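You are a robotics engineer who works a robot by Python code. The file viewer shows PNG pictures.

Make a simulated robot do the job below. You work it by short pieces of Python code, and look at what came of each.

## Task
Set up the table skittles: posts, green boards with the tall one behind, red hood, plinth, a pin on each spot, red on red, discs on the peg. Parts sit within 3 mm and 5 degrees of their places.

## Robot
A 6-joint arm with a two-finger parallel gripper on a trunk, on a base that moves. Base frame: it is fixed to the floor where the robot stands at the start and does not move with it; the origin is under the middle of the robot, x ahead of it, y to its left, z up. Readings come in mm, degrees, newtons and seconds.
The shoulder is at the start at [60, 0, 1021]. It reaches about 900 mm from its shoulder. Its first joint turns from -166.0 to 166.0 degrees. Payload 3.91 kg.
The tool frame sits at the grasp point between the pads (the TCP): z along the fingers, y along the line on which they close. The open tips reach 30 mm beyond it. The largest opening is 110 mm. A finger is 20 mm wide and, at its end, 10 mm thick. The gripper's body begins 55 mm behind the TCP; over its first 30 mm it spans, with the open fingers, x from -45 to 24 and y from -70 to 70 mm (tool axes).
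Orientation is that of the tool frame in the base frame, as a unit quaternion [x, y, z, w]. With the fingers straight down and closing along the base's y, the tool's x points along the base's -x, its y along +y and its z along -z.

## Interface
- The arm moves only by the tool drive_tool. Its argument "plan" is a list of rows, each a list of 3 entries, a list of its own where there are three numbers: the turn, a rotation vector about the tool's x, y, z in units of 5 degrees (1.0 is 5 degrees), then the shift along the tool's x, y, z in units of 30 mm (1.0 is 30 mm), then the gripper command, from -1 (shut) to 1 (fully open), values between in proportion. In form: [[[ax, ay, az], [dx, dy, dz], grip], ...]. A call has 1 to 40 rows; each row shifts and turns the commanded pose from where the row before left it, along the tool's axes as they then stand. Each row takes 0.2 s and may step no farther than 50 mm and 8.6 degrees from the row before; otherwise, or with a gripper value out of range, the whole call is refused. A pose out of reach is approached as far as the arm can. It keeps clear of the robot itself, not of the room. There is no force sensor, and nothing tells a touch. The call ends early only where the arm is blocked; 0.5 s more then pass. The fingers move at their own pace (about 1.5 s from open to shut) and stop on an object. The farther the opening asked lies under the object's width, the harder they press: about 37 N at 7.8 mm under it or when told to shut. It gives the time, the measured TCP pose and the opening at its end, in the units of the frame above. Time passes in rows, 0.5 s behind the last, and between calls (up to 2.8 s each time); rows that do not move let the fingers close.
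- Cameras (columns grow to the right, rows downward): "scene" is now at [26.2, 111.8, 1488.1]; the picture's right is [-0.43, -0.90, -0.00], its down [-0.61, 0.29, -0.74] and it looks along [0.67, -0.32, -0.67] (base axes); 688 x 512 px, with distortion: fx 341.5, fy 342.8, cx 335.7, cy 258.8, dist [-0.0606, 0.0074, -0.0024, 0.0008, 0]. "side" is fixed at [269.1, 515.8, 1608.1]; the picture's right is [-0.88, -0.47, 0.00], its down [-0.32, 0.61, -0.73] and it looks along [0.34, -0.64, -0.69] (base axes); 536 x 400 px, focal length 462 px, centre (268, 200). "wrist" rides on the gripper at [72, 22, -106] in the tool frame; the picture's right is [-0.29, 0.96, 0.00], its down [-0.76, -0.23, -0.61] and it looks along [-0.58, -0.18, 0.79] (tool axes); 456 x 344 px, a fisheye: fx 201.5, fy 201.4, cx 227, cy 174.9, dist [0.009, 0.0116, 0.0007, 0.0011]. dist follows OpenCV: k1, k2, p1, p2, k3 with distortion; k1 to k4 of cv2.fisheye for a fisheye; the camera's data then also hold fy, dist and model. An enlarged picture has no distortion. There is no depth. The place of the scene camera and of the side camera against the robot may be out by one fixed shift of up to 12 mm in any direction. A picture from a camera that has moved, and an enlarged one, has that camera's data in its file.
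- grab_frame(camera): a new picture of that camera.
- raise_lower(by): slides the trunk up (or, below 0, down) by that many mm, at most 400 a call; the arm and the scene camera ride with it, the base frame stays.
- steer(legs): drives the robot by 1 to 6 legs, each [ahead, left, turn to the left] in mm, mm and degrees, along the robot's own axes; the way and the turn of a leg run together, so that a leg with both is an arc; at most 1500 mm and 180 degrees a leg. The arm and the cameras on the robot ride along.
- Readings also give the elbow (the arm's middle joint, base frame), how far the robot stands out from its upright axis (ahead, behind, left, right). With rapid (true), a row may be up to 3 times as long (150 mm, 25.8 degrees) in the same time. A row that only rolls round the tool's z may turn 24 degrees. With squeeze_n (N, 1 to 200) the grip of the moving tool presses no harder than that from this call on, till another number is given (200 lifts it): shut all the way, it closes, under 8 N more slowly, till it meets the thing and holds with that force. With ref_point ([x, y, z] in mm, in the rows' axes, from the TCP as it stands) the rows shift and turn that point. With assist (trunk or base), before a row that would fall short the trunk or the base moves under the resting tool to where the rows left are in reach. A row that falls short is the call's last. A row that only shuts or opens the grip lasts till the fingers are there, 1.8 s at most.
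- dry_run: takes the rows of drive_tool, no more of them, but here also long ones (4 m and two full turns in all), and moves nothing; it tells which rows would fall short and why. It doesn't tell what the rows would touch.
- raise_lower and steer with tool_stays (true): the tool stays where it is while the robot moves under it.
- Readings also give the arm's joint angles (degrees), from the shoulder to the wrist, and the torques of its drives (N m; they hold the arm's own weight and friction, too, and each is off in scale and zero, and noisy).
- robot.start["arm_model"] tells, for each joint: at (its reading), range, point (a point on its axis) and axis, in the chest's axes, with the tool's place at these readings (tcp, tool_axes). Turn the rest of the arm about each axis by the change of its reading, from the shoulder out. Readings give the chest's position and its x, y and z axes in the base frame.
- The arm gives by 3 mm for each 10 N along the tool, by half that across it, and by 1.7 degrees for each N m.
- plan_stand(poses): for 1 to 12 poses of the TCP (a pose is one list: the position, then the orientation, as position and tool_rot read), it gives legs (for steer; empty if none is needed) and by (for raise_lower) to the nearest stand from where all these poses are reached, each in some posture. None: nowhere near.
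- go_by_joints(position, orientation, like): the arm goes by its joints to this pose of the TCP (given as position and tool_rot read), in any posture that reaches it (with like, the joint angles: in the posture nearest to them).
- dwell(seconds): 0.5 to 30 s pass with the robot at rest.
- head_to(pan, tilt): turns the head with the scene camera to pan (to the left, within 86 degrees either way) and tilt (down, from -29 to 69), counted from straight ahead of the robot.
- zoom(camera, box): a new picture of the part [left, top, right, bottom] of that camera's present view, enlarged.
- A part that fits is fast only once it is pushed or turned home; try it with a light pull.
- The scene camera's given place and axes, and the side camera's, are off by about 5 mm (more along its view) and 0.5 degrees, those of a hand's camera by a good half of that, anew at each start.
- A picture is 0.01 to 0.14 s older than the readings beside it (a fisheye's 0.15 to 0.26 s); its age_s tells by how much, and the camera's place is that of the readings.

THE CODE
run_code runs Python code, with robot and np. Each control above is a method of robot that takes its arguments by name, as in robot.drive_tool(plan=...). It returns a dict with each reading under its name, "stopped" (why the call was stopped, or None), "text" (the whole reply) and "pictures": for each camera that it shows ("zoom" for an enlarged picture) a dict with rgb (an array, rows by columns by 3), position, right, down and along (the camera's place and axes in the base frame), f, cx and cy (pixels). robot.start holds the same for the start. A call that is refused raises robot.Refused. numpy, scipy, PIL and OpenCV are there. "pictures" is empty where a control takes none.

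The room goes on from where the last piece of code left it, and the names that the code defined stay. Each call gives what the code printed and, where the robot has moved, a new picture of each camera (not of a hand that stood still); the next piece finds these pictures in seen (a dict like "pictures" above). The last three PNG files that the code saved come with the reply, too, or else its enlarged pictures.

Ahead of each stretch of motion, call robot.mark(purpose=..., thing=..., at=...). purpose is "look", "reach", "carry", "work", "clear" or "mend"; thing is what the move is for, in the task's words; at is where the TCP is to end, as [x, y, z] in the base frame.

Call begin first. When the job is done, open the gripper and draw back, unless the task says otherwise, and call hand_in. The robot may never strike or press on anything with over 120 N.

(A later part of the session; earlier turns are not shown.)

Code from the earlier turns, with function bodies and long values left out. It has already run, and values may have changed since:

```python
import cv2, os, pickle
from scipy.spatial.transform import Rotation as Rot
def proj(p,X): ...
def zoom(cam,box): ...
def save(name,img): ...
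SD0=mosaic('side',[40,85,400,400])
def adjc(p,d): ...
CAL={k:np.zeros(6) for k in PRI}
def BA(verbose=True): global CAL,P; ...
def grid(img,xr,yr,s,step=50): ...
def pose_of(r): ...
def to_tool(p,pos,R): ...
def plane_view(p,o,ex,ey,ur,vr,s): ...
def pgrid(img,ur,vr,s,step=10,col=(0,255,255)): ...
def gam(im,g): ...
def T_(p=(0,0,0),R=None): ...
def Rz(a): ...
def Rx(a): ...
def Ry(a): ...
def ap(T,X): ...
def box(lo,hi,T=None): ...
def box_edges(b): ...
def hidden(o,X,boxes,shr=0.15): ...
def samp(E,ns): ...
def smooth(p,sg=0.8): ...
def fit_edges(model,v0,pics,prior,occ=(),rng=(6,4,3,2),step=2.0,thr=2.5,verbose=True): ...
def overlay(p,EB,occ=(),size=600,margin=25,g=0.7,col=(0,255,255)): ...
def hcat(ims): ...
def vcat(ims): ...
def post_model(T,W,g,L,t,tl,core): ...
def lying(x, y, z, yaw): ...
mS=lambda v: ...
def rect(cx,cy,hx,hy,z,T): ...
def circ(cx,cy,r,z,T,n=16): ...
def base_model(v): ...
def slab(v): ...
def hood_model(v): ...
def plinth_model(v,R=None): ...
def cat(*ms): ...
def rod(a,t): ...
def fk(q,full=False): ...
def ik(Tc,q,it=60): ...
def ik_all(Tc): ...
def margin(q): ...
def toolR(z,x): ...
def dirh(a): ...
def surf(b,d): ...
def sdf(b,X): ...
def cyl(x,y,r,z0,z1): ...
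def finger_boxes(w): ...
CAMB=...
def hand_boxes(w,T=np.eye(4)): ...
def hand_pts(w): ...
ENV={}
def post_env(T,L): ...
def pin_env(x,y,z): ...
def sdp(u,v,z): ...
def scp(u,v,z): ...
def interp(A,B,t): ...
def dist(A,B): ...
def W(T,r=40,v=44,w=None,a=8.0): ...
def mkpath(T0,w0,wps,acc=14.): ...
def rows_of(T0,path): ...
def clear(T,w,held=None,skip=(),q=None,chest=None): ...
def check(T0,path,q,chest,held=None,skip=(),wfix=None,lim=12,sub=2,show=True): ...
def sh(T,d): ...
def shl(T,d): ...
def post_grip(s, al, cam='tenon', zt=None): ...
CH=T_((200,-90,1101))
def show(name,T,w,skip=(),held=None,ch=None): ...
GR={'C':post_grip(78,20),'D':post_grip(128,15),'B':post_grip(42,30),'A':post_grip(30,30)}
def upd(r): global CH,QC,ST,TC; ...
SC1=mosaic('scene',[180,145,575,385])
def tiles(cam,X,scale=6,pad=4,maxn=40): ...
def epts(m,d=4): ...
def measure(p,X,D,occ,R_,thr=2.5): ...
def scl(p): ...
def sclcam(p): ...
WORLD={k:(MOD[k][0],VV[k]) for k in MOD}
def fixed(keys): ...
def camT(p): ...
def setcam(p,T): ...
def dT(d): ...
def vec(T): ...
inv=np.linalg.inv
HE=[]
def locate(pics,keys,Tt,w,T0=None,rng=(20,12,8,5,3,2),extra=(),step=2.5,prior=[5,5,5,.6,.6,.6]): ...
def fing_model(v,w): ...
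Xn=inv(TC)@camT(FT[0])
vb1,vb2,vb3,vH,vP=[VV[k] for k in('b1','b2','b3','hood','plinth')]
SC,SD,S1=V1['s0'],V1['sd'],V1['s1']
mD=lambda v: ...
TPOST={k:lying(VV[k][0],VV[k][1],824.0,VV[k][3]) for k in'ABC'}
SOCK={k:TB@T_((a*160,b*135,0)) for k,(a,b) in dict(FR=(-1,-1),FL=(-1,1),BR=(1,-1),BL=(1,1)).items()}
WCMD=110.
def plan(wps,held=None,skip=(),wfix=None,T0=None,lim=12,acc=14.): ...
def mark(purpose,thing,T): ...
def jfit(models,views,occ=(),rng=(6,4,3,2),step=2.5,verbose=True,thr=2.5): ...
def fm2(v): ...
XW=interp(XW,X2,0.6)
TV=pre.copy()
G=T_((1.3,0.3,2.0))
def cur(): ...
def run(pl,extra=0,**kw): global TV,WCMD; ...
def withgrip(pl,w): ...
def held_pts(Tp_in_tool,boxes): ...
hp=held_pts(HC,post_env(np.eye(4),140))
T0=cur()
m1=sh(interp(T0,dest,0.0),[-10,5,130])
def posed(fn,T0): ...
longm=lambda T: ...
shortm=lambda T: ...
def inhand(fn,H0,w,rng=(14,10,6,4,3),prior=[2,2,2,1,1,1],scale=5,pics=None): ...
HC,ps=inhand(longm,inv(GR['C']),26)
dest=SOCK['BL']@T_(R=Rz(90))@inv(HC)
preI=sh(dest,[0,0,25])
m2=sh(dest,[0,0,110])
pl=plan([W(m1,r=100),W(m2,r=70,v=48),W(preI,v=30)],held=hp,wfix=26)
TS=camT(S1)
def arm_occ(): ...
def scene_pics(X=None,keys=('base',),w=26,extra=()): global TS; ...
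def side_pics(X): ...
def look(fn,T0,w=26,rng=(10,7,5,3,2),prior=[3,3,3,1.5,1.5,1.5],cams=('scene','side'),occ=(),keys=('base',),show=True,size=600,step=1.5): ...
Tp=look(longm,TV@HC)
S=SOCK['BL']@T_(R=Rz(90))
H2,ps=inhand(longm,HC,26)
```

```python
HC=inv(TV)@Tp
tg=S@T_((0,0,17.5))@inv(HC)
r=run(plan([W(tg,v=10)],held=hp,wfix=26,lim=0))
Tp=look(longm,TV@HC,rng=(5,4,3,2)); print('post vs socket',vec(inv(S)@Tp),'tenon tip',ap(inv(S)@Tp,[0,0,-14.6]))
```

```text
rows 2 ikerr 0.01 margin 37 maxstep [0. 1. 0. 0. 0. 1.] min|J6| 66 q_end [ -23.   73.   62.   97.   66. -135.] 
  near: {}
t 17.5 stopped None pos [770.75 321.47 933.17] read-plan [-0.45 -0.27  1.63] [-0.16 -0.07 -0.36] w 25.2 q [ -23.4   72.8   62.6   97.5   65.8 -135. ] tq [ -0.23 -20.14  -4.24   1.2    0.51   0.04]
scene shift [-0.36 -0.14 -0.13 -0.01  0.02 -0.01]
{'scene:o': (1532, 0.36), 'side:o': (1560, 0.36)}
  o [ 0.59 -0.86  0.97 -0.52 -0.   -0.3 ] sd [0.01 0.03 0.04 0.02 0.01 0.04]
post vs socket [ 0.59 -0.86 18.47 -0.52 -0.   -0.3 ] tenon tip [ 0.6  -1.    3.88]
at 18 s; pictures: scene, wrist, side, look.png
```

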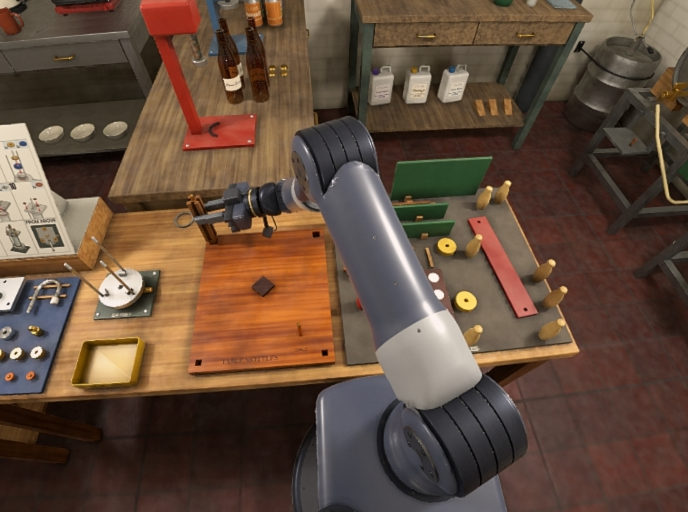

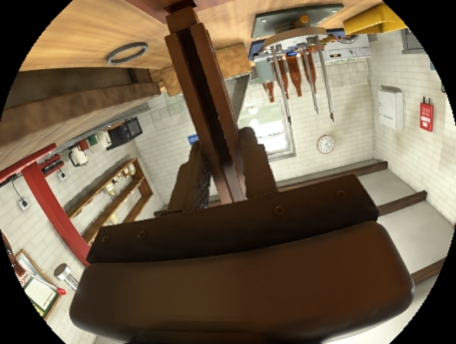

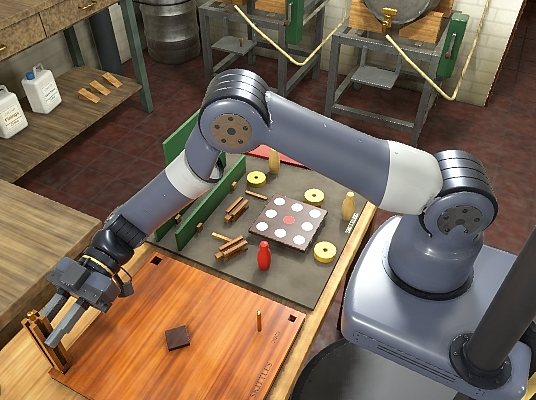

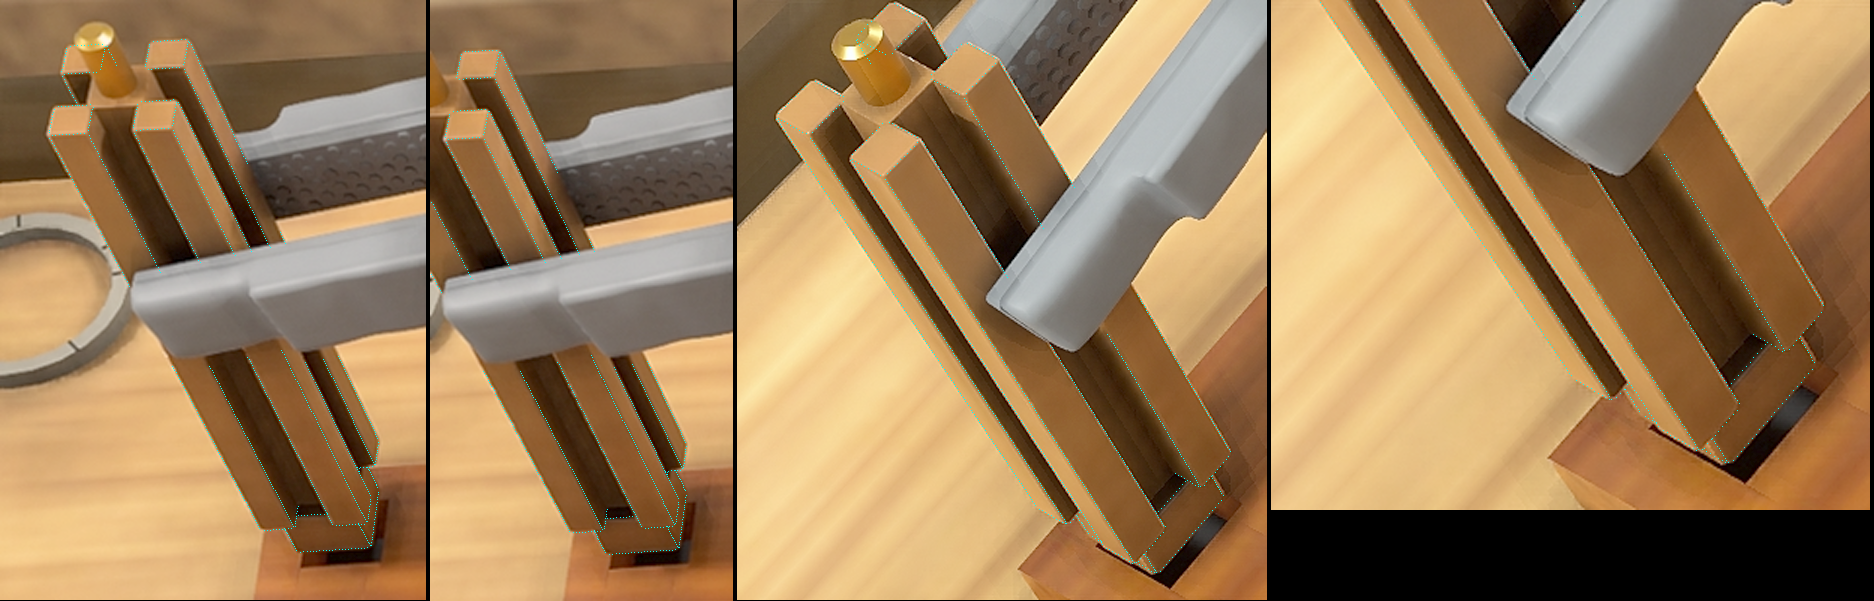

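```python
def tipfix(Tp,S,tip,h,rot=0.0):
    """tool pose that puts the held part's tip over the socket centre, with the shoulder h above; rot: share of the turn to correct"""
    E=inv(S)@Tp; Rn=Rot.from_rotvec((1-rot)*Rot.from_matrix(E[:3,:3]).as_rotvec()).as_matrix()
    N=T_(np.array([0,0,h+tip[2]])-Rn@np.array(tip),Rn); return S@N@inv(Tp)@TV
HC=inv(TV)@Tp; tip=[0,0,-14.6]
pl=plan([W(tipfix(Tp,S,tip,17),v=3,r=0.5),W(tipfix(Tp,S,tip,11.5),v=3)],held=hp,wfix=26,lim=0); r=run(pl)
Tp=look(longm,TV@HC,rng=(6,4,3,2),occ=ENV['base']); print('post vs socket',vec(inv(S)@Tp),'tenon tip',ap(inv(S)@Tp,tip))
```

```text
rows 5 ikerr 0.01 margin 37 maxstep [0. 0. 0. 0. 0. 0.] min|J6| 66 q_end [ -23.   74.   62.   97.   66. -135.] 
  near: {('held', 'base'): (-4.4, 4)}
t 18.8 stopped None pos [769.78 320.85 926.2 ] read-plan [0.42 0.85 0.4 ] [-0.23 -0.06  0.28] w 25.2 q [ -23.2   73.9   61.9   97.2   66.3 -135.3] tq [  0.57 -19.85  -4.53   1.13   0.65   0.06]
scene shift [-0.1   0.28  0.02  0.02  0.01  0.  ]
{'scene:o': (1114, 0.38), 'side:o': (1550, 0.33)}
  o [-0.22 -0.06 -1.32  0.03  0.01  0.48] sd [0.02 0.03 0.05 0.02 0.01 0.04]
post vs socket [-0.23  0.06 10.18 -0.49  0.01  0.18] tenon tip [-0.23 -0.06 -4.42]
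at 19 s; pictures: scene, wrist, side, look.png
```

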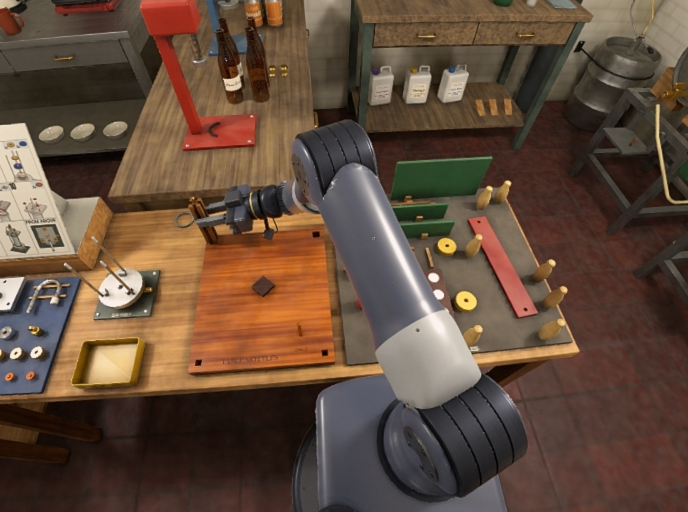

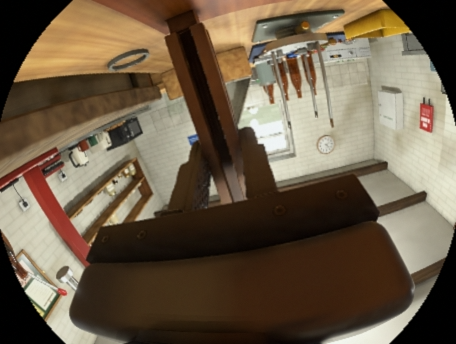

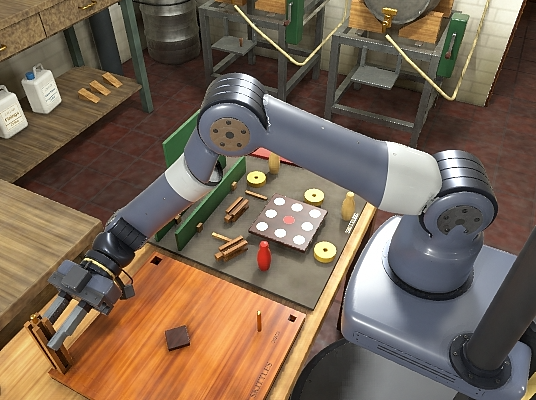

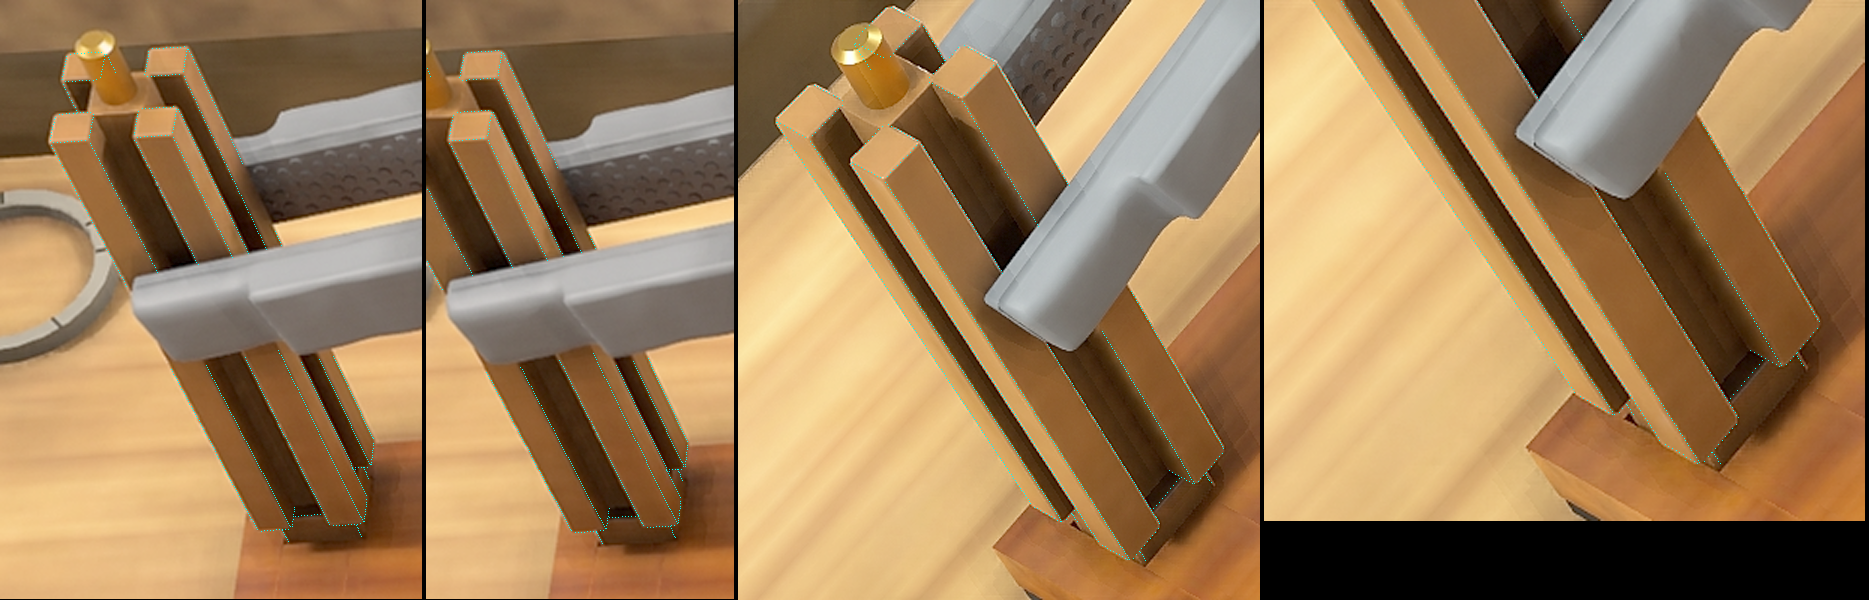

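```python
HC=inv(TV)@Tp; mark('work','long post',S@inv(HC))
pl=plan([W(tipfix(Tp,S,tip,-2.0,rot=0.7),v=5)],held=hp,wfix=26,lim=0); r=run(pl)
Tp=look(longm,S@T_((0,0,0.3)),rng=(6,4,3,2),occ=ENV['base']); print('post vs socket',vec(inv(S)@Tp))
```

```text
rows 4 ikerr 0.00 margin 36 maxstep [0. 1. 0. 0. 0. 0.] min|J6| 66 q_end [ -23.   76.   61.   98.   66. -136.] 
  near: {('held', 'base'): (-9.1, 3)}
t 19.9 stopped None pos [770.31 321.09 914.03] read-plan [-0.21  0.31  1.87] [ 0.18  0.06 -0.16] w 25.2 q [ -23.2   75.4   61.1   97.9   66.3 -135.8] tq [ -0.3  -17.59  -2.95   0.29   0.22   0.  ]
scene shift [ 0.19  0.21 -0.36  0.01 -0.   -0.  ]
{'scene:o': (1095, 0.36), 'side:o': (1032, 0.38)}
  o [-0.1  -0.2  -0.09 -0.13 -0.26 -0.33] sd [0.02 0.04 0.05 0.02 0.01 0.05]
post vs socket [-0.1  -0.2   0.21 -0.13 -0.26 -0.33]
at 20 s; pictures: scene, wrist, side, look.png
```

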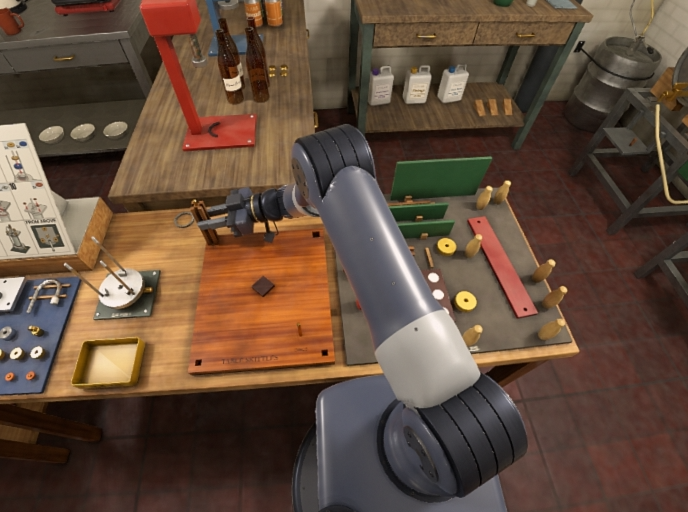

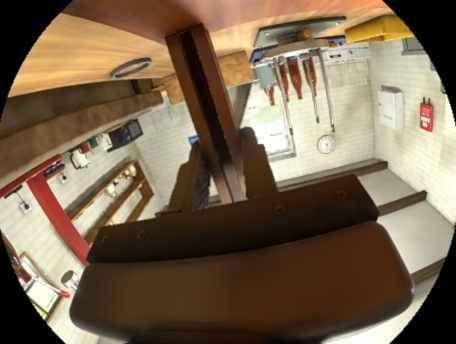

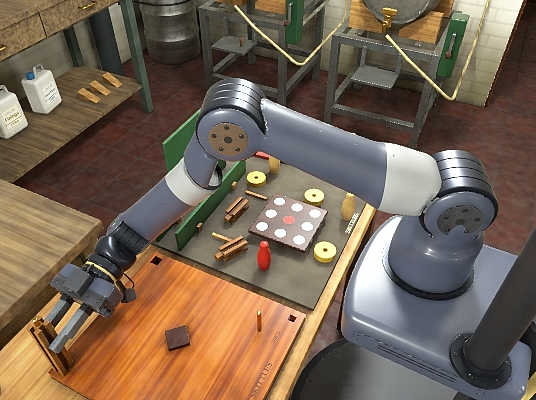

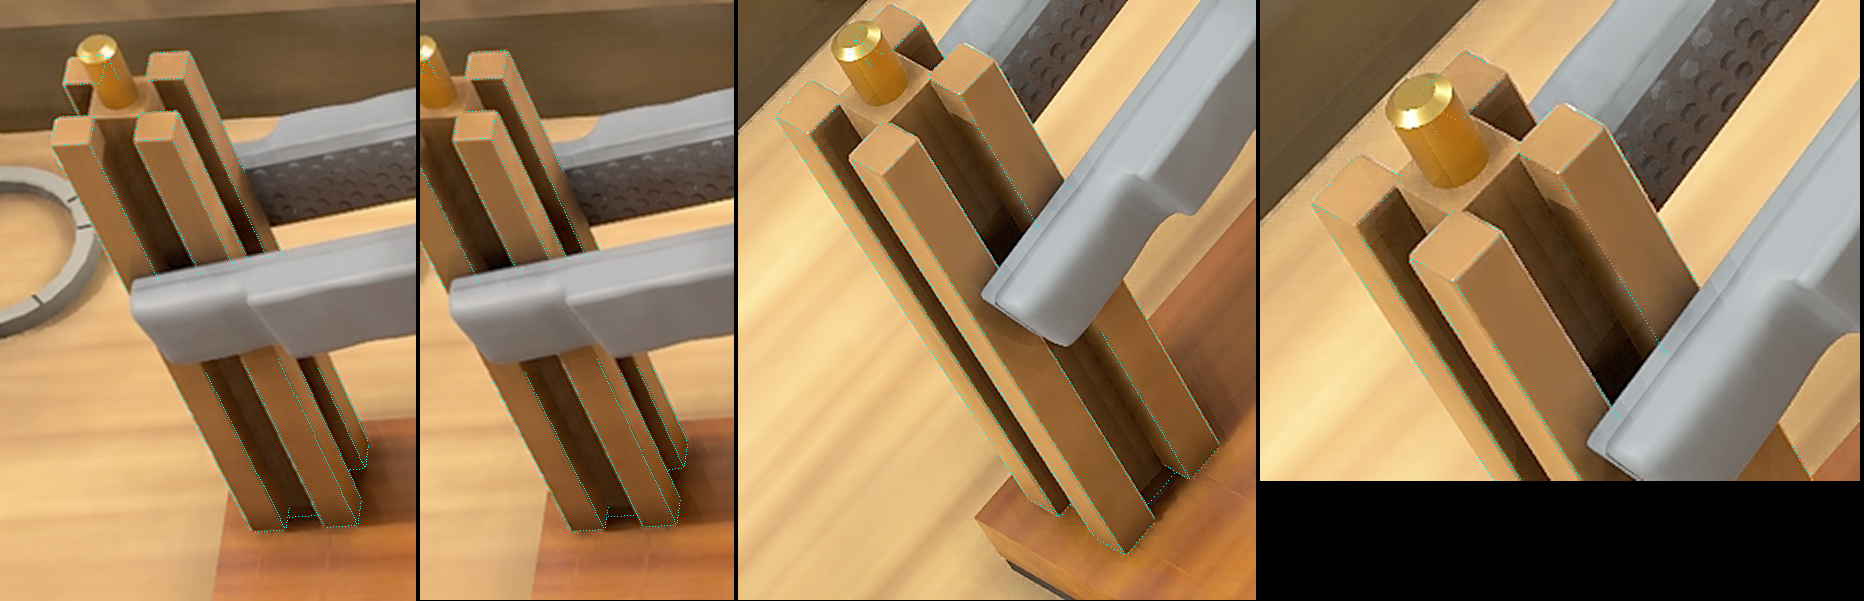

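```python
Tseat=TV.copy()
r=run(plan([W(sh(TV,[0,0,4.8]),v=3)],wfix=26,lim=0))
Tp=look(longm,S@T_((0,0,1.3)),rng=(6,4,3,2),occ=ENV['base'],show=False); print('post vs socket',vec(inv(S)@Tp))
```

```text
rows 4 ikerr 0.00 margin 36 maxstep [0. 0. 0. 0. 0. 0.] min|J6| 66 q_end [ -23.   75.   61.   98.   66. -136.] 
  near: {}
t 21.2 stopped None pos [770.31 321.09 918.83] read-plan [ 0.49  1.01 -0.73] [-0.39  0.07 -0.05] w 25.2 q [ -23.3   74.9   61.3   97.5   66.  -135.3] tq [ -0.04 -20.66  -4.27   1.55   0.89  -0.07]
scene shift [-0.03 -0.29  0.38 -0.02 -0.    0.01]
{'scene:o': (1099, 0.36), 'side:o': (1027, 0.37)}
  o [ 0.25 -0.37  1.02 -0.08  0.16 -0.26] sd [0.02 0.04 0.05 0.02 0.01 0.05]
post vs socket [ 0.25 -0.37  2.32 -0.08  0.16 -0.26]
at 21 s; pictures: scene, wrist, side, 217_zoom.png, 219_zoom.png, 220_zoom.png
```

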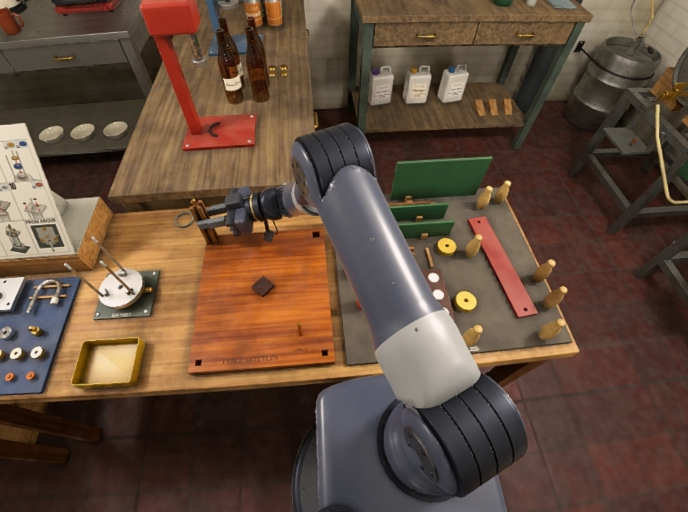

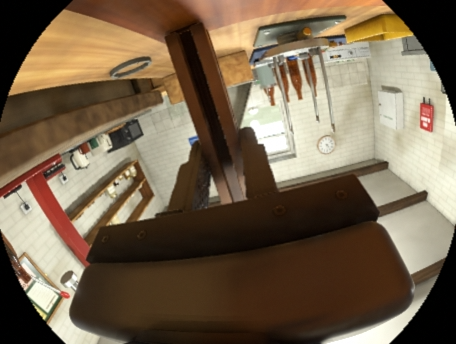

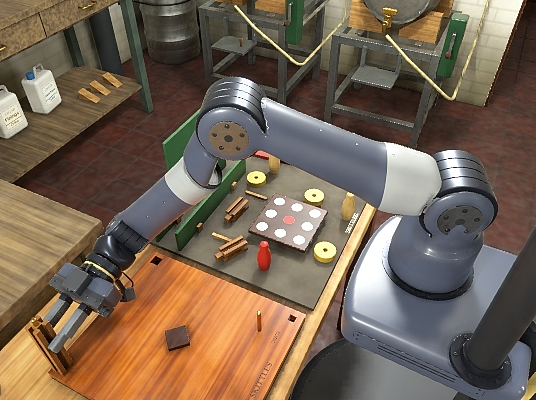

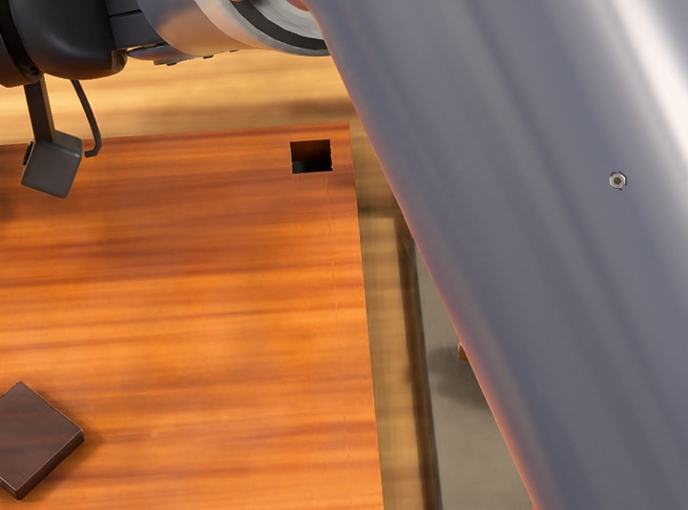

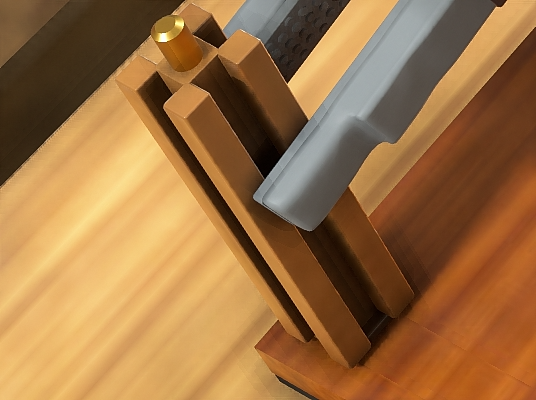

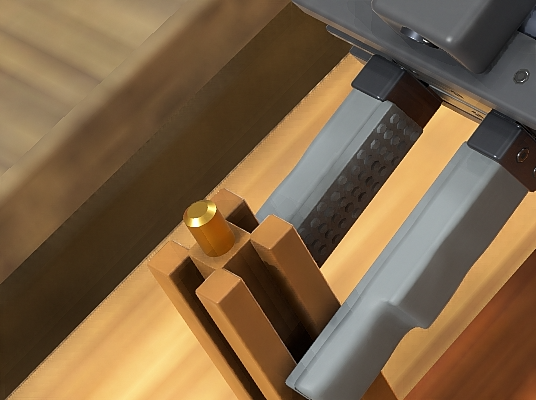

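```python
r=run(plan([W(sh(Tseat,[0,0,-5.5]),v=4)],wfix=26,lim=0))
Tp=look(longm,S@T_((0,0,0.2)),rng=(8,6,4,3,2),occ=ENV['base'],show=False); print('pressed: post vs socket',vec(inv(S)@Tp))
r=run(plan([W(sh(Tseat,[0,0,4.5]),v=4)],wfix=26,lim=0))
Tp=look(longm,S@T_((0,0,1.3)),rng=(6,4,3,2),occ=ENV['base'],size=400); print('pulled: post vs socket',vec(inv(S)@Tp))
```

```text
rows 4 ikerr 0.01 margin 36 maxstep [0. 0. 0. 0. 0. 0.] min|J6| 66 q_end [ -23.   76.   61.   98.   66. -136.] 
  near: {}
t 22.2 stopped None pos [770.31 321.09 908.53] read-plan [ 0.79 -1.79  9.27] [ 0.36  0.01 -0.1 ] w 25.2 q [ -23.2   75.8   60.7   98.1   66.7 -135.8] tq [  0.83 -11.06  -0.61  -1.69  -1.18  -0.21]
scene shift [ 0.87  1.   -1.2   0.06 -0.02  0.01]
{'scene:o': (1039, 0.37), 'side:o': (1019, 0.38)}
  o [ 0.22 -0.23 -0.06 -0.11 -0.53 -0.22] sd [0.02 0.04 0.05 0.02 0.01 0.05]
pressed: post vs socket [ 0.22 -0.23  0.14 -0.11 -0.53 -0.22]
rows 4 ikerr 0.05 margin 36 maxstep [0. 1. 0. 0. 0. 0.] min|J6| 66 q_end [ -23.   75.   61.   98.   66. -136.] 
  near: {}
t 23.3 stopped None pos [770.31 321.09 918.53] read-plan [1.29 0.61 1.27] [-0.16  0.07 -0.05] w 25.2 q [ -23.3   74.9   61.4   97.7   66.2 -135.5] tq [  0.24 -19.36  -3.75   1.26   0.55  -0.01]
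scene shift [-0.74 -0.6   1.29 -0.04  0.01 -0.01]
{'scene:o': (1093, 0.38), 'side:o': (1021, 0.36)}
  o [ 0.01 -0.23  1.61 -0.03 -0.03 -0.26] sd [0.02 0.04 0.05 0.02 0.01 0.05]
pulled: post vs socket [ 0.01 -0.23  2.91 -0.03 -0.03 -0.26]
at 23 s; pictures: scene, wrist, side, look.png
```

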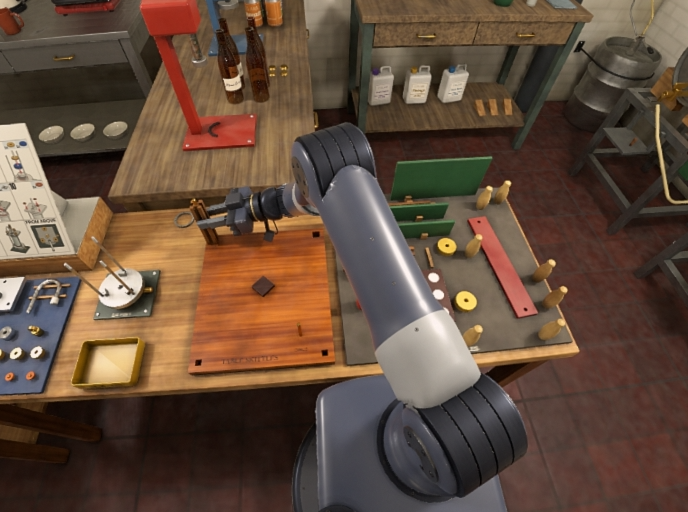

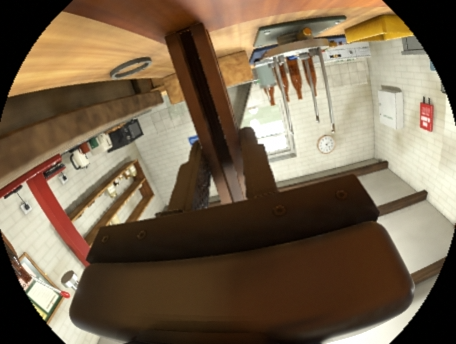

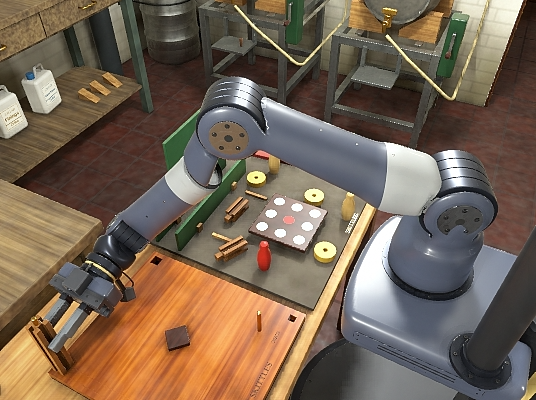

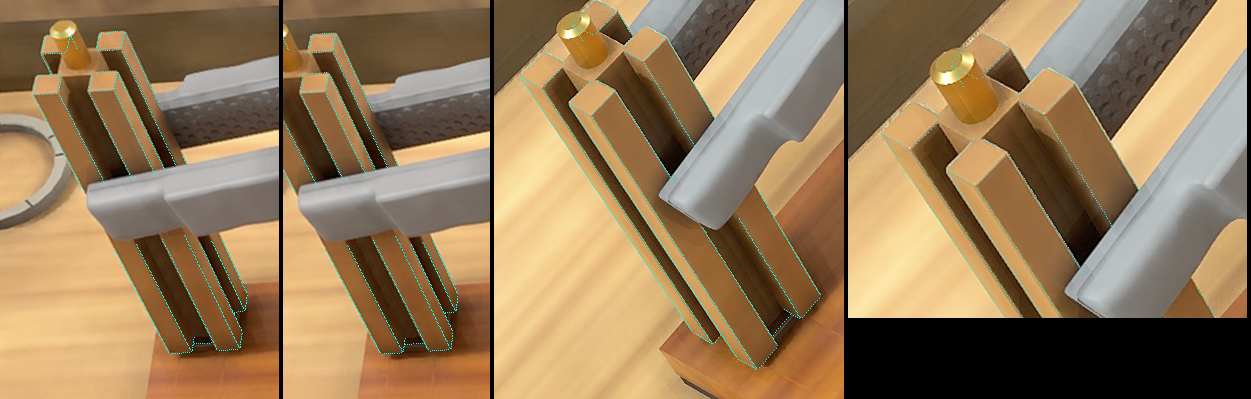

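```python
_mk=mkpath
def mkpath(T0,w0,wps,acc=14.):
    # the opening is ordered in one step at the start of each leg
    ws=[w0]
    for x in wps: ws.append(ws[-1] if x['w'] is None else x['w'])
    p=_mk(T0,0.,[dict(x,w=(i+1)*1e-3) for i,x in enumerate(wps)],acc)
    return [(T,ws[int(np.clip(np.ceil(w*1e3-1e-6),1,len(wps)))]) for T,w in p]
def plan(wps,held=None,skip=(),wfix=None,T0=None,lim=12,acc=14.,w0=None,q0=None):
    global QEND
    T0=cur() if T0 is None else T0; w0=WCMD if w0 is None else w0; path=mkpath(T0,w0,wps,acc); sim=[]; w=w0
    for T,wc in path: w+=np.clip(wc-w,-13,13); sim.append((T,w))
    QEND=check(T0,sim,QC if q0 is None else q0,G@CH,held,skip,wfix,lim); return T0,path
def join(*pls): return pls[0][0],sum([p[1] for p in pls],[])
ENV['postC']=post_env(SOCK['BL'],140)
# grasp of D: the post pivots 2.5 deg about its tenon as the finger goes in
TD=TPOST['D']; piv=ap(TD,[0,0,-14]); TD2=T_(piv)@T_(R=Rz(-2.5))@T_(-piv)@TD
GR['D']=post_grip(127,12)
def lean(Tpost,b): return Tpost@T_(R=Rz(b))     # roll about the post's own axis
for b in(12,-12): print(b,(lean(TD,b)@GR['D'])[:3,2])
gD=sh(lean(TD2,3)@GR['D'],[0,0,0.8]) if (lean(TD,12)@GR['D'])[0,2]<0 else sh(lean(TD2,-3)@GR['D'],[0,0,0.8])
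sg=1 if (lean(TD,12)@GR['D'])[0,2]<0 else -1
eD=lean(TD,12*sg)@GR['D']; wD=33
# put the near finger's pad corner 1.6 mm beside the post's top edge
sy=1 if eD[0,1]<0 else -1; corner=ap(eD,[0,sy*wD/2,30]); L=ap(inv(TD),corner); print('corner in post frame',L,sy)
want=ap(TD,[-12.75-2.5,np.sign(L[1])*(12.75+1.6),L[2]]); eD=sh(eD,want-corner)
for n,T in(('entry',eD),('entry+8',sh(eD,[0,0,-8])),('mid',interp(sh(eD,[0,0,-8]),gD,.5)),('grasp',gD)): print(n,T[:3,3],{k:d for k,d in clear(T,wD).items() if d<20})
preD=sh(shl(eD,[0,0,-6]),[0,0,4])
pl1=plan([W(sh(Tseat,[0,0,0.8]),v=4)],wfix=26,lim=0); pl1=withgrip(pl1,50)
Ta=pl1[1][-1][0]; T1=sh(shl(Ta,[0,0,-70]),[0,0,20]); T2=shl(preD,[0,0,-110])
pl2=plan([W(T1,r=35,v=30),W(T2,r=70,w=wD),W(preD,v=28)],T0=Ta,w0=50)
```

```text
12 [-0.19 -0.22 -0.96]
-12 [ 0.21 -0.2  -0.96]
corner in post frame [  4.22  17.76 125.34] 1
entry [ 861.65 -118.46  864.52] {('fing', 'mat'): 17.0, ('fing', 'b2'): 0.6, ('fing', 'b3'): 19.0, ('fing', 'postD'): 1.8, ('body', 'b3'): 17.9}
entry+8 [ 861.65 -118.46  856.52] {('fing', 'table'): 14.7, ('fing', 'mat'): 9.0, ('fing', 'b2'): 0.6, ('fing', 'b3'): 19.0, ('fing', 'postD'): 0.1, ('body', 'b3'): 17.9, ('body', 'pin1'): 19.2}
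mid [ 861.45 -118.57  851.41] {('fing', 'table'): 11.2, ('fing', 'mat'): 5.5, ('fing', 'b2'): 1.7, ('fing', 'b3'): 18.4, ('fing', 'postD'): -1.7, ('body', 'b3'): 16.9, ('body', 'pin1'): 14.9}
grasp [ 861.24 -118.67  846.3 ] {('fing', 'table'): 7.9, ('fing', 'mat'): 2.2, ('fing', 'b2'): 1.3, ('fing', 'b3'): 17.6, ('fing', 'postD'): -3.4, ('body', 'b3'): 15.7, ('body', 'pin1'): 10.6}
rows 2 ikerr 0.01 margin 36 maxstep [0. 0. 0. 0. 0. 0.] min|J6| 66 q_end [ -23.   76.   61.   98.   66. -136.] 
  near: {('fing', 'postC'): (-2.1, 0)}
rows 19 ikerr 0.03 margin 25 maxstep [ 3.  3.  5. 10.  4.  7.] min|J6| 66 q_end [ -2.  74.  40. -12.  79. -88.] 
  near: {('fing', 'postC'): (9.9, 0), ('fing', 'b2'): (1.8, 18), ('fing', 'postD'): (6.4, 18)}
at 23 s; pictures: none, as the robot has not moved
```

```python
preD=shl(eD,[0,0,-24])
mark('work','long post',Ta); r=run(pl1)
mark('reach','long post',gD)
T2=shl(preD,[0,0,-100])
r=run(plan([W(T1,r=35,v=30),W(T2,r=70,w=wD),W(preD,v=28)]))
def wlocate(keys,w,Xextra=None,rng=(16,10,7,5,3),extra=(),free={}):
    X=epts(cat(*[WORLD[k][0](WORLD[k][1]) for k in keys]),6); o=ap(TV,XW[:3,3]); X=X[~hidden(o,X,hand_boxes(w,TV))]
    ps=tiles('wrist',X,scale=4.5); T0=TV@XW
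    ms=fixed(keys)
    for k,pr in free.items(): ms[k]=(ms[k][0],ms[k][1],pr)
    V_,d=jfit(ms,{'w':([setcam(p,T0) for p in ps],[2,2,2,.5,.5,.5],hand_boxes(w,TV))},pinocc()+list(extra),rng=rng,step=2.5)
    Tc=T0@dT(d['w']); Tt=Tc@inv(XW); HE.append((camT(ps[0]),TC.copy(),Tc)); print('tool by wrist cam - plan',Tt[:3,3]-TV[:3,3],np.degrees(Rot.from_matrix(Tt[:3,:3]@TV[:3,:3].T).as_rotvec()))
    return Tt,[setcam(p,Tc) for p in ps],V_
def pinocc(): return [(b[0],b[1]*[.9,.9,1]) for k,bs in ENV.items() if k.startswith('pin') for b in bs]
Tt,ps,V_=wlocate(['b1','b2','b3','D'],wD,extra=ENV['racks'],free={'D':[.5,.5,.3]})
z=setcam(zoom('wrist',[160,70,310,220]),Tt@XW)
hb=hand_boxes(wD,Tt)
save('a.png',hcat([cv2.resize(gam(z['rgb'],.7),None,fx=2,fy=2),overlay(z,cat(mD(V_['D']),slab(vb2),([e for b in hb[:6] for e in box_edges(b)],hb)),size=912)]))
```

```text
t 24.4 stopped None pos [770.31 321.09 914.83] read-plan [0.99 1.41 0.37] [-0.11  0.12 -0.11] w 50.0 q [ -23.3   75.5   61.1   97.8   66.2 -135.6] tq [  0.28 -19.88  -3.76   1.01   0.57  -0.03]
rows 19 ikerr 0.02 margin 24 maxstep [ 3.  3.  5. 10.  4.  7.] min|J6| 66 q_end [ -3.  73.  38. -12.  80. -88.] 
  near: {('fing', 'postC'): (9.9, 0), ('fing', 'b2'): (5.4, 18)}
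t 29.0 stopped None pos [ 866.31 -113.27  887.49] read-plan [-0.01  0.67 -1.19] [ 0.08  0.07 -0.21] w 33.1 q [ -2.7  73.3  38.5 -12.   80.5 -87.6] tq [ -0.03 -20.74  -5.31  -0.37   0.16  -0.05]
{'w:b3': (292, 0.34), 'w:D': (821, 0.8), 'w:b2': (447, 0.48), 'w:b1': (503, 0.58)}
  D [ 859.14 -249.76   92.13] sd [0.03 0.11 0.02]
  cam w [-1.98 -0.26  1.33  0.09  0.36 -0.03] sd [0.04 0.04 0.04 0.03 0.02 0.01]
tool by wrist cam - plan [ 0.95 -0.15 -1.56] [0.02 0.33 0.18]
at 29 s; pictures: scene, wrist, side, a.png
```

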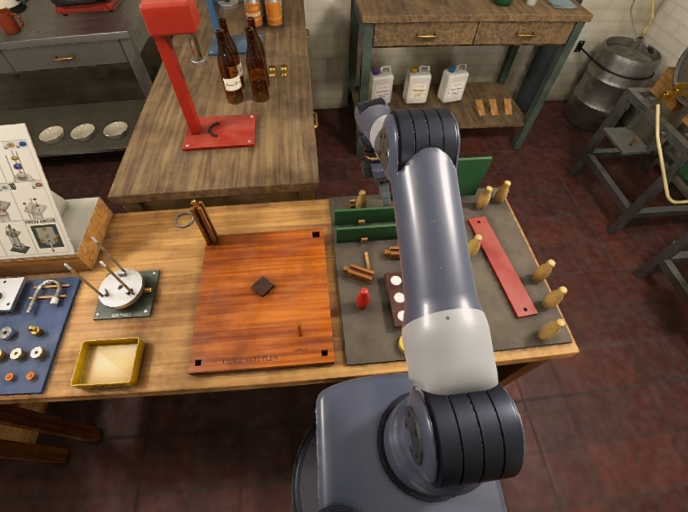

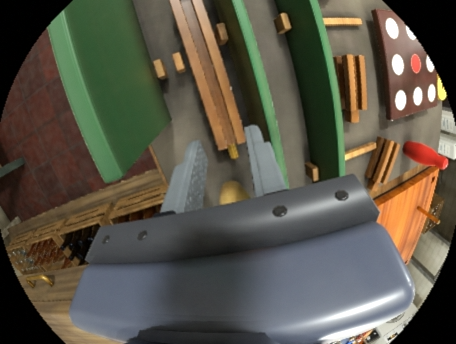

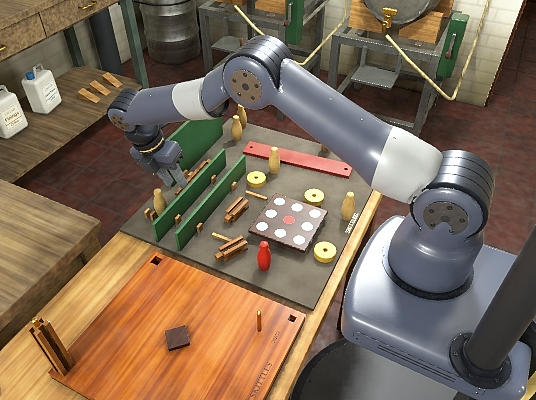

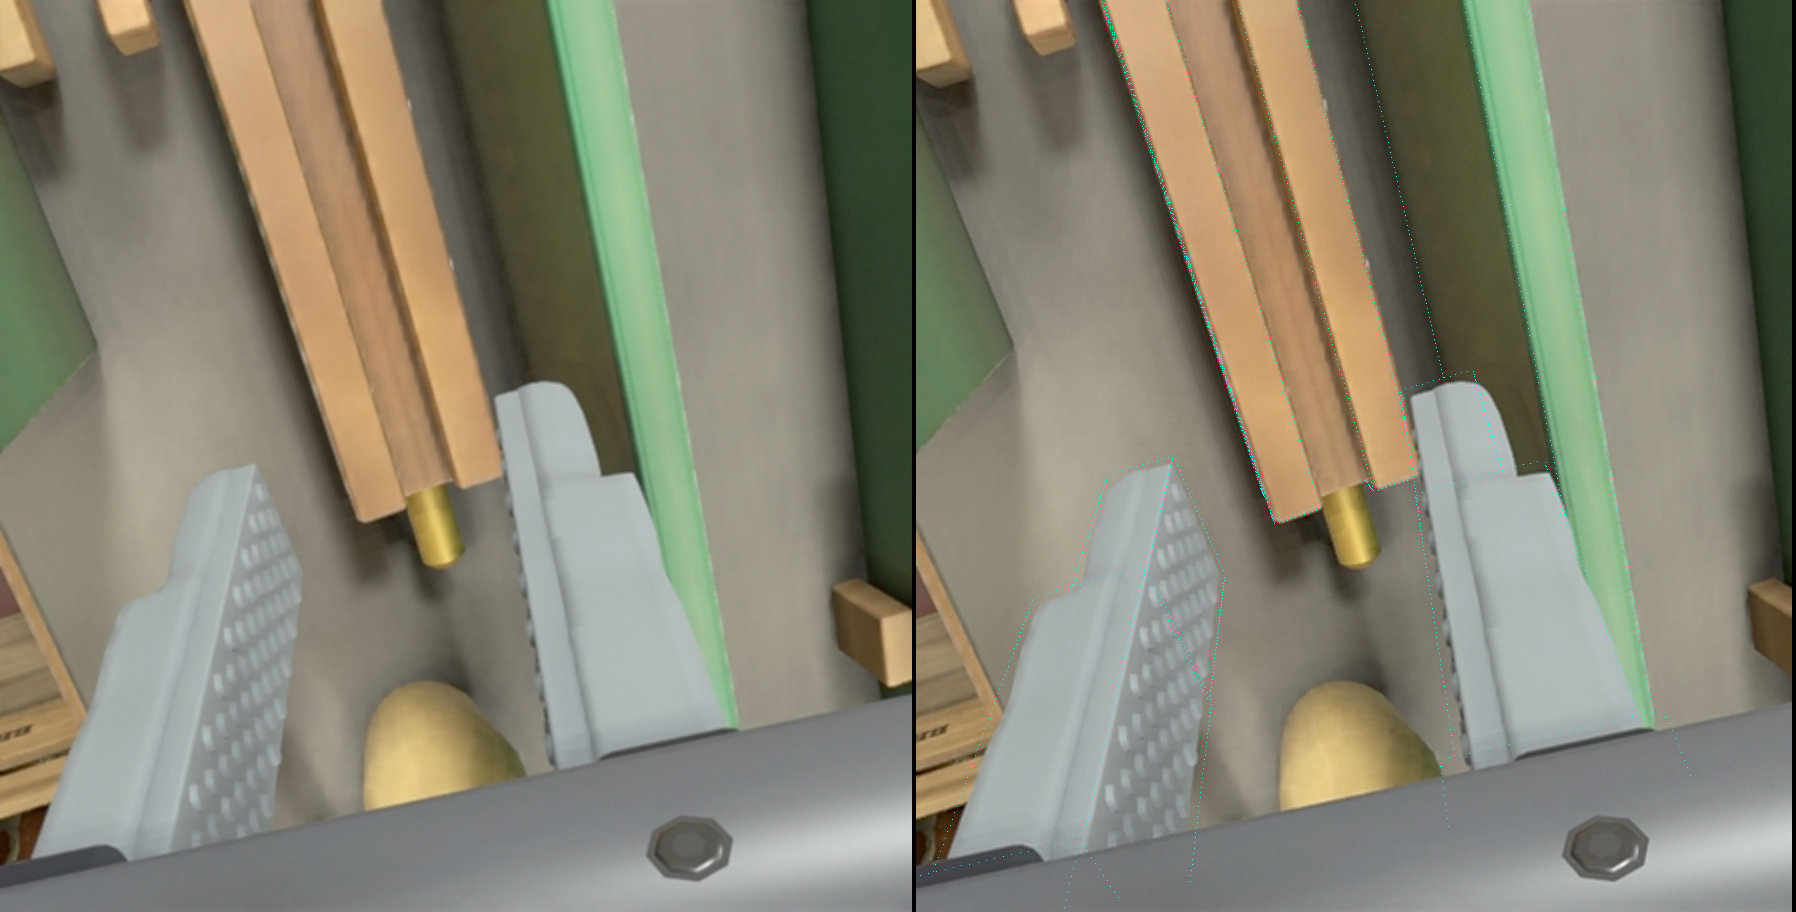

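```python
TV=T_(Tt[:3,3],TV[:3,:3]); vD=V_['D']
dx=0.3
wps=[W(sh(eD,[dx-0.2,0,3]),v=9,r=3),W(sh(eD,[dx,0,-8]),v=6,r=4),W(sh(gD,[dx,0,0]),v=5,a=3)]
r=run(plan(wps,lim=3))
z=zoom('wrist',[160,70,310,220]); save('a.png',cv2.resize(gam(z['rgb'],.7),None,fx=1.5,fy=1.5))
ok=np.linalg.norm((G@TC)[:3,3]-TV[:3,3])<3.0; print(ok)
if ok: r=run((TV.copy(),[(TV.copy(),0)]))
```

```text
rows 9 ikerr 0.02 margin 34 maxstep [0. 1. 3. 0. 4. 2.] min|J6| 63 q_end [ -2.  71.  50. -13.  63. -82.] 
  near: {('fing', 'b2'): (0.8, 2), ('fing', 'postD'): (-3.7, 8), ('fing', 'mat'): (2.2, 8)}
t 31.3 stopped None pos [ 861.54 -118.67  846.3 ] read-plan [-0.54  1.47  0.9 ] [0.23 0.19 0.2 ] w 33.1 q [ -2.2  71.1  50.  -13.2  63.  -81.9] tq [ -0.1  -19.98  -4.45  -0.43  -0.04   0.04]
True
t 31.8 stopped None pos [ 861.54 -118.67  846.3 ] read-plan [-0.74  1.97  1.1 ] [0.07 0.19 0.2 ] w 24.9 q [ -2.2  71.1  50.1 -13.2  63.  -81.8] tq [  0.15 -19.85  -4.58  -0.26   0.1   -0.02]
at 32 s; pictures: scene, wrist, side, a.png
```

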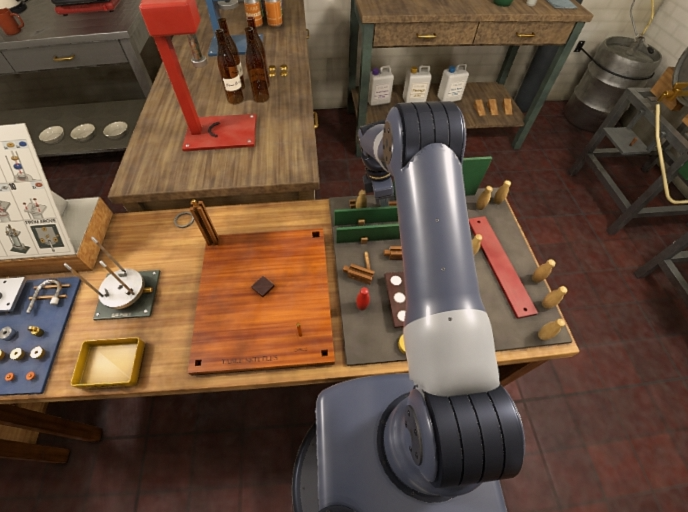

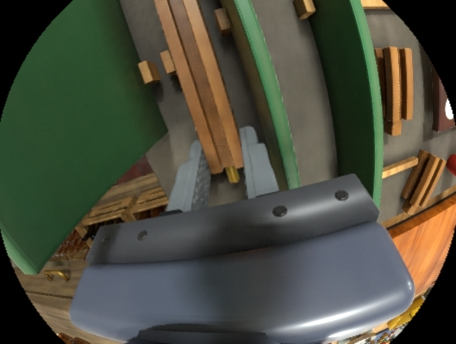

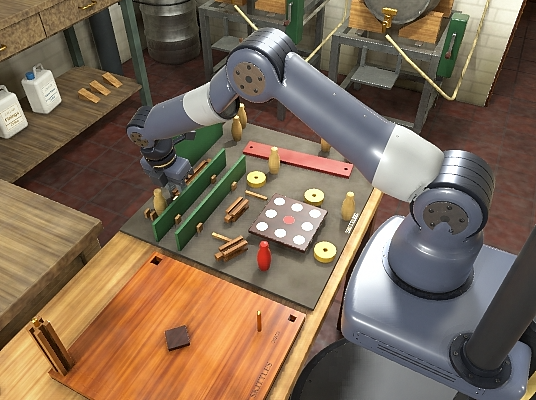

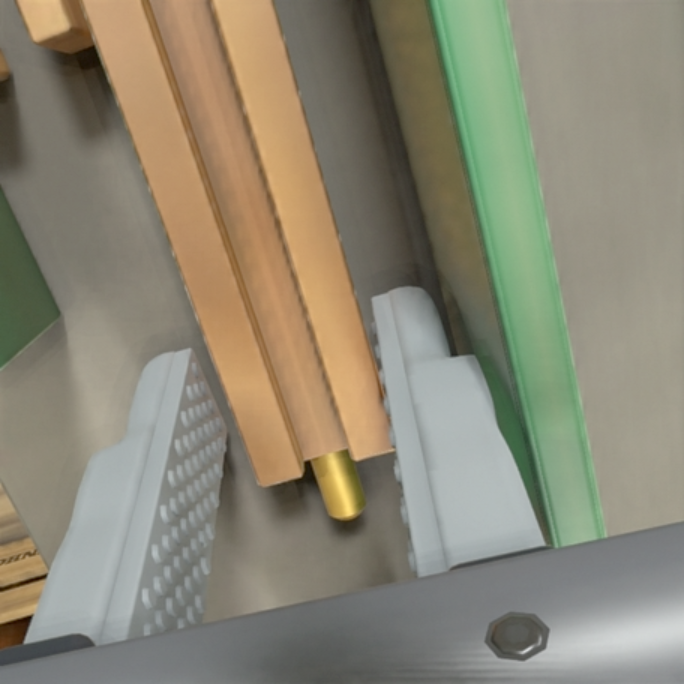

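```python
ENV.pop('postD',None); H=inv(GR['D']); hp=held_pts(H,post_env(np.eye(4),140))
S=SOCK['BR']@T_(R=Rz(90)); dest=S@inv(H); T0=cur()
m1=sh(T0,[-2,0,125]); m2=sh(dest,[0,0,105])
mark('carry','long post',dest)
pl=plan([W(m1,r=55,v=35),W(m2,r=50),W(sh(dest,[0,0,23]),v=25)],held=hp,wfix=25.5,lim=20)
```

```text
rows 19 ikerr 0.01 margin 28 maxstep [1. 4. 2. 8. 3. 5.] min|J6| 63 q_end [   6.   65.   72.   76.   86. -137.] 
  near: {('fing', 'table'): (11.5, 0), ('fing', 'mat'): (5.8, 0), ('fing', 'b2'): (5.0, 1), ('fing', 'b3'): (19.6, 0), ('body', 'b3'): (15.7, 0), ('body', 'pin1'): (14.0, 0), ('held', 'table'): (9.0, 0), ('held', 'mat'): (3.3, 0), ('held', 'b2'): (13.2, 2), ('held', 'racks'): (0.8, 0), ('held', 'base'): (8.0, 18)}
at 32 s; pictures: none, as the robot has not moved
```

```python
r=run(pl)
OCC=lambda *ks: sum([[b[:2] for b in ENV[k]] for k in ks],[])
Tp=look(longm,TV@H,rng=(16,12,8,5,3,2),occ=OCC('postC')); print('post vs socket',vec(inv(S)@Tp),'tenon tip',ap(inv(S)@Tp,tip))
```

```text
t 36.0 stopped None pos [781.17  50.73 977.59] read-plan [ 0.43 -0.13  2.41] [0.12 0.03 0.06] w 25.2 q [   5.6   64.4   72.2   76.4   86.4 -136.9] tq [  0.47 -18.29  -2.94   1.12   0.51   0.06]
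scene shift [ 1.12 -0.86  0.07 -0.04 -0.04  0.  ]
{'scene:o': (1675, 0.34), 'side:o': (1227, 0.34)}
  o [ 0.19 -0.79 -0.35  0.22  0.01 -0.91] sd [0.02 0.03 0.05 0.02 0.02 0.06]
post vs socket [ 0.19 -0.79 22.65  0.22  0.01 -0.91] tenon tip [ 0.19 -0.74  8.05]
at 36 s; pictures: scene, wrist, side, look.png
```

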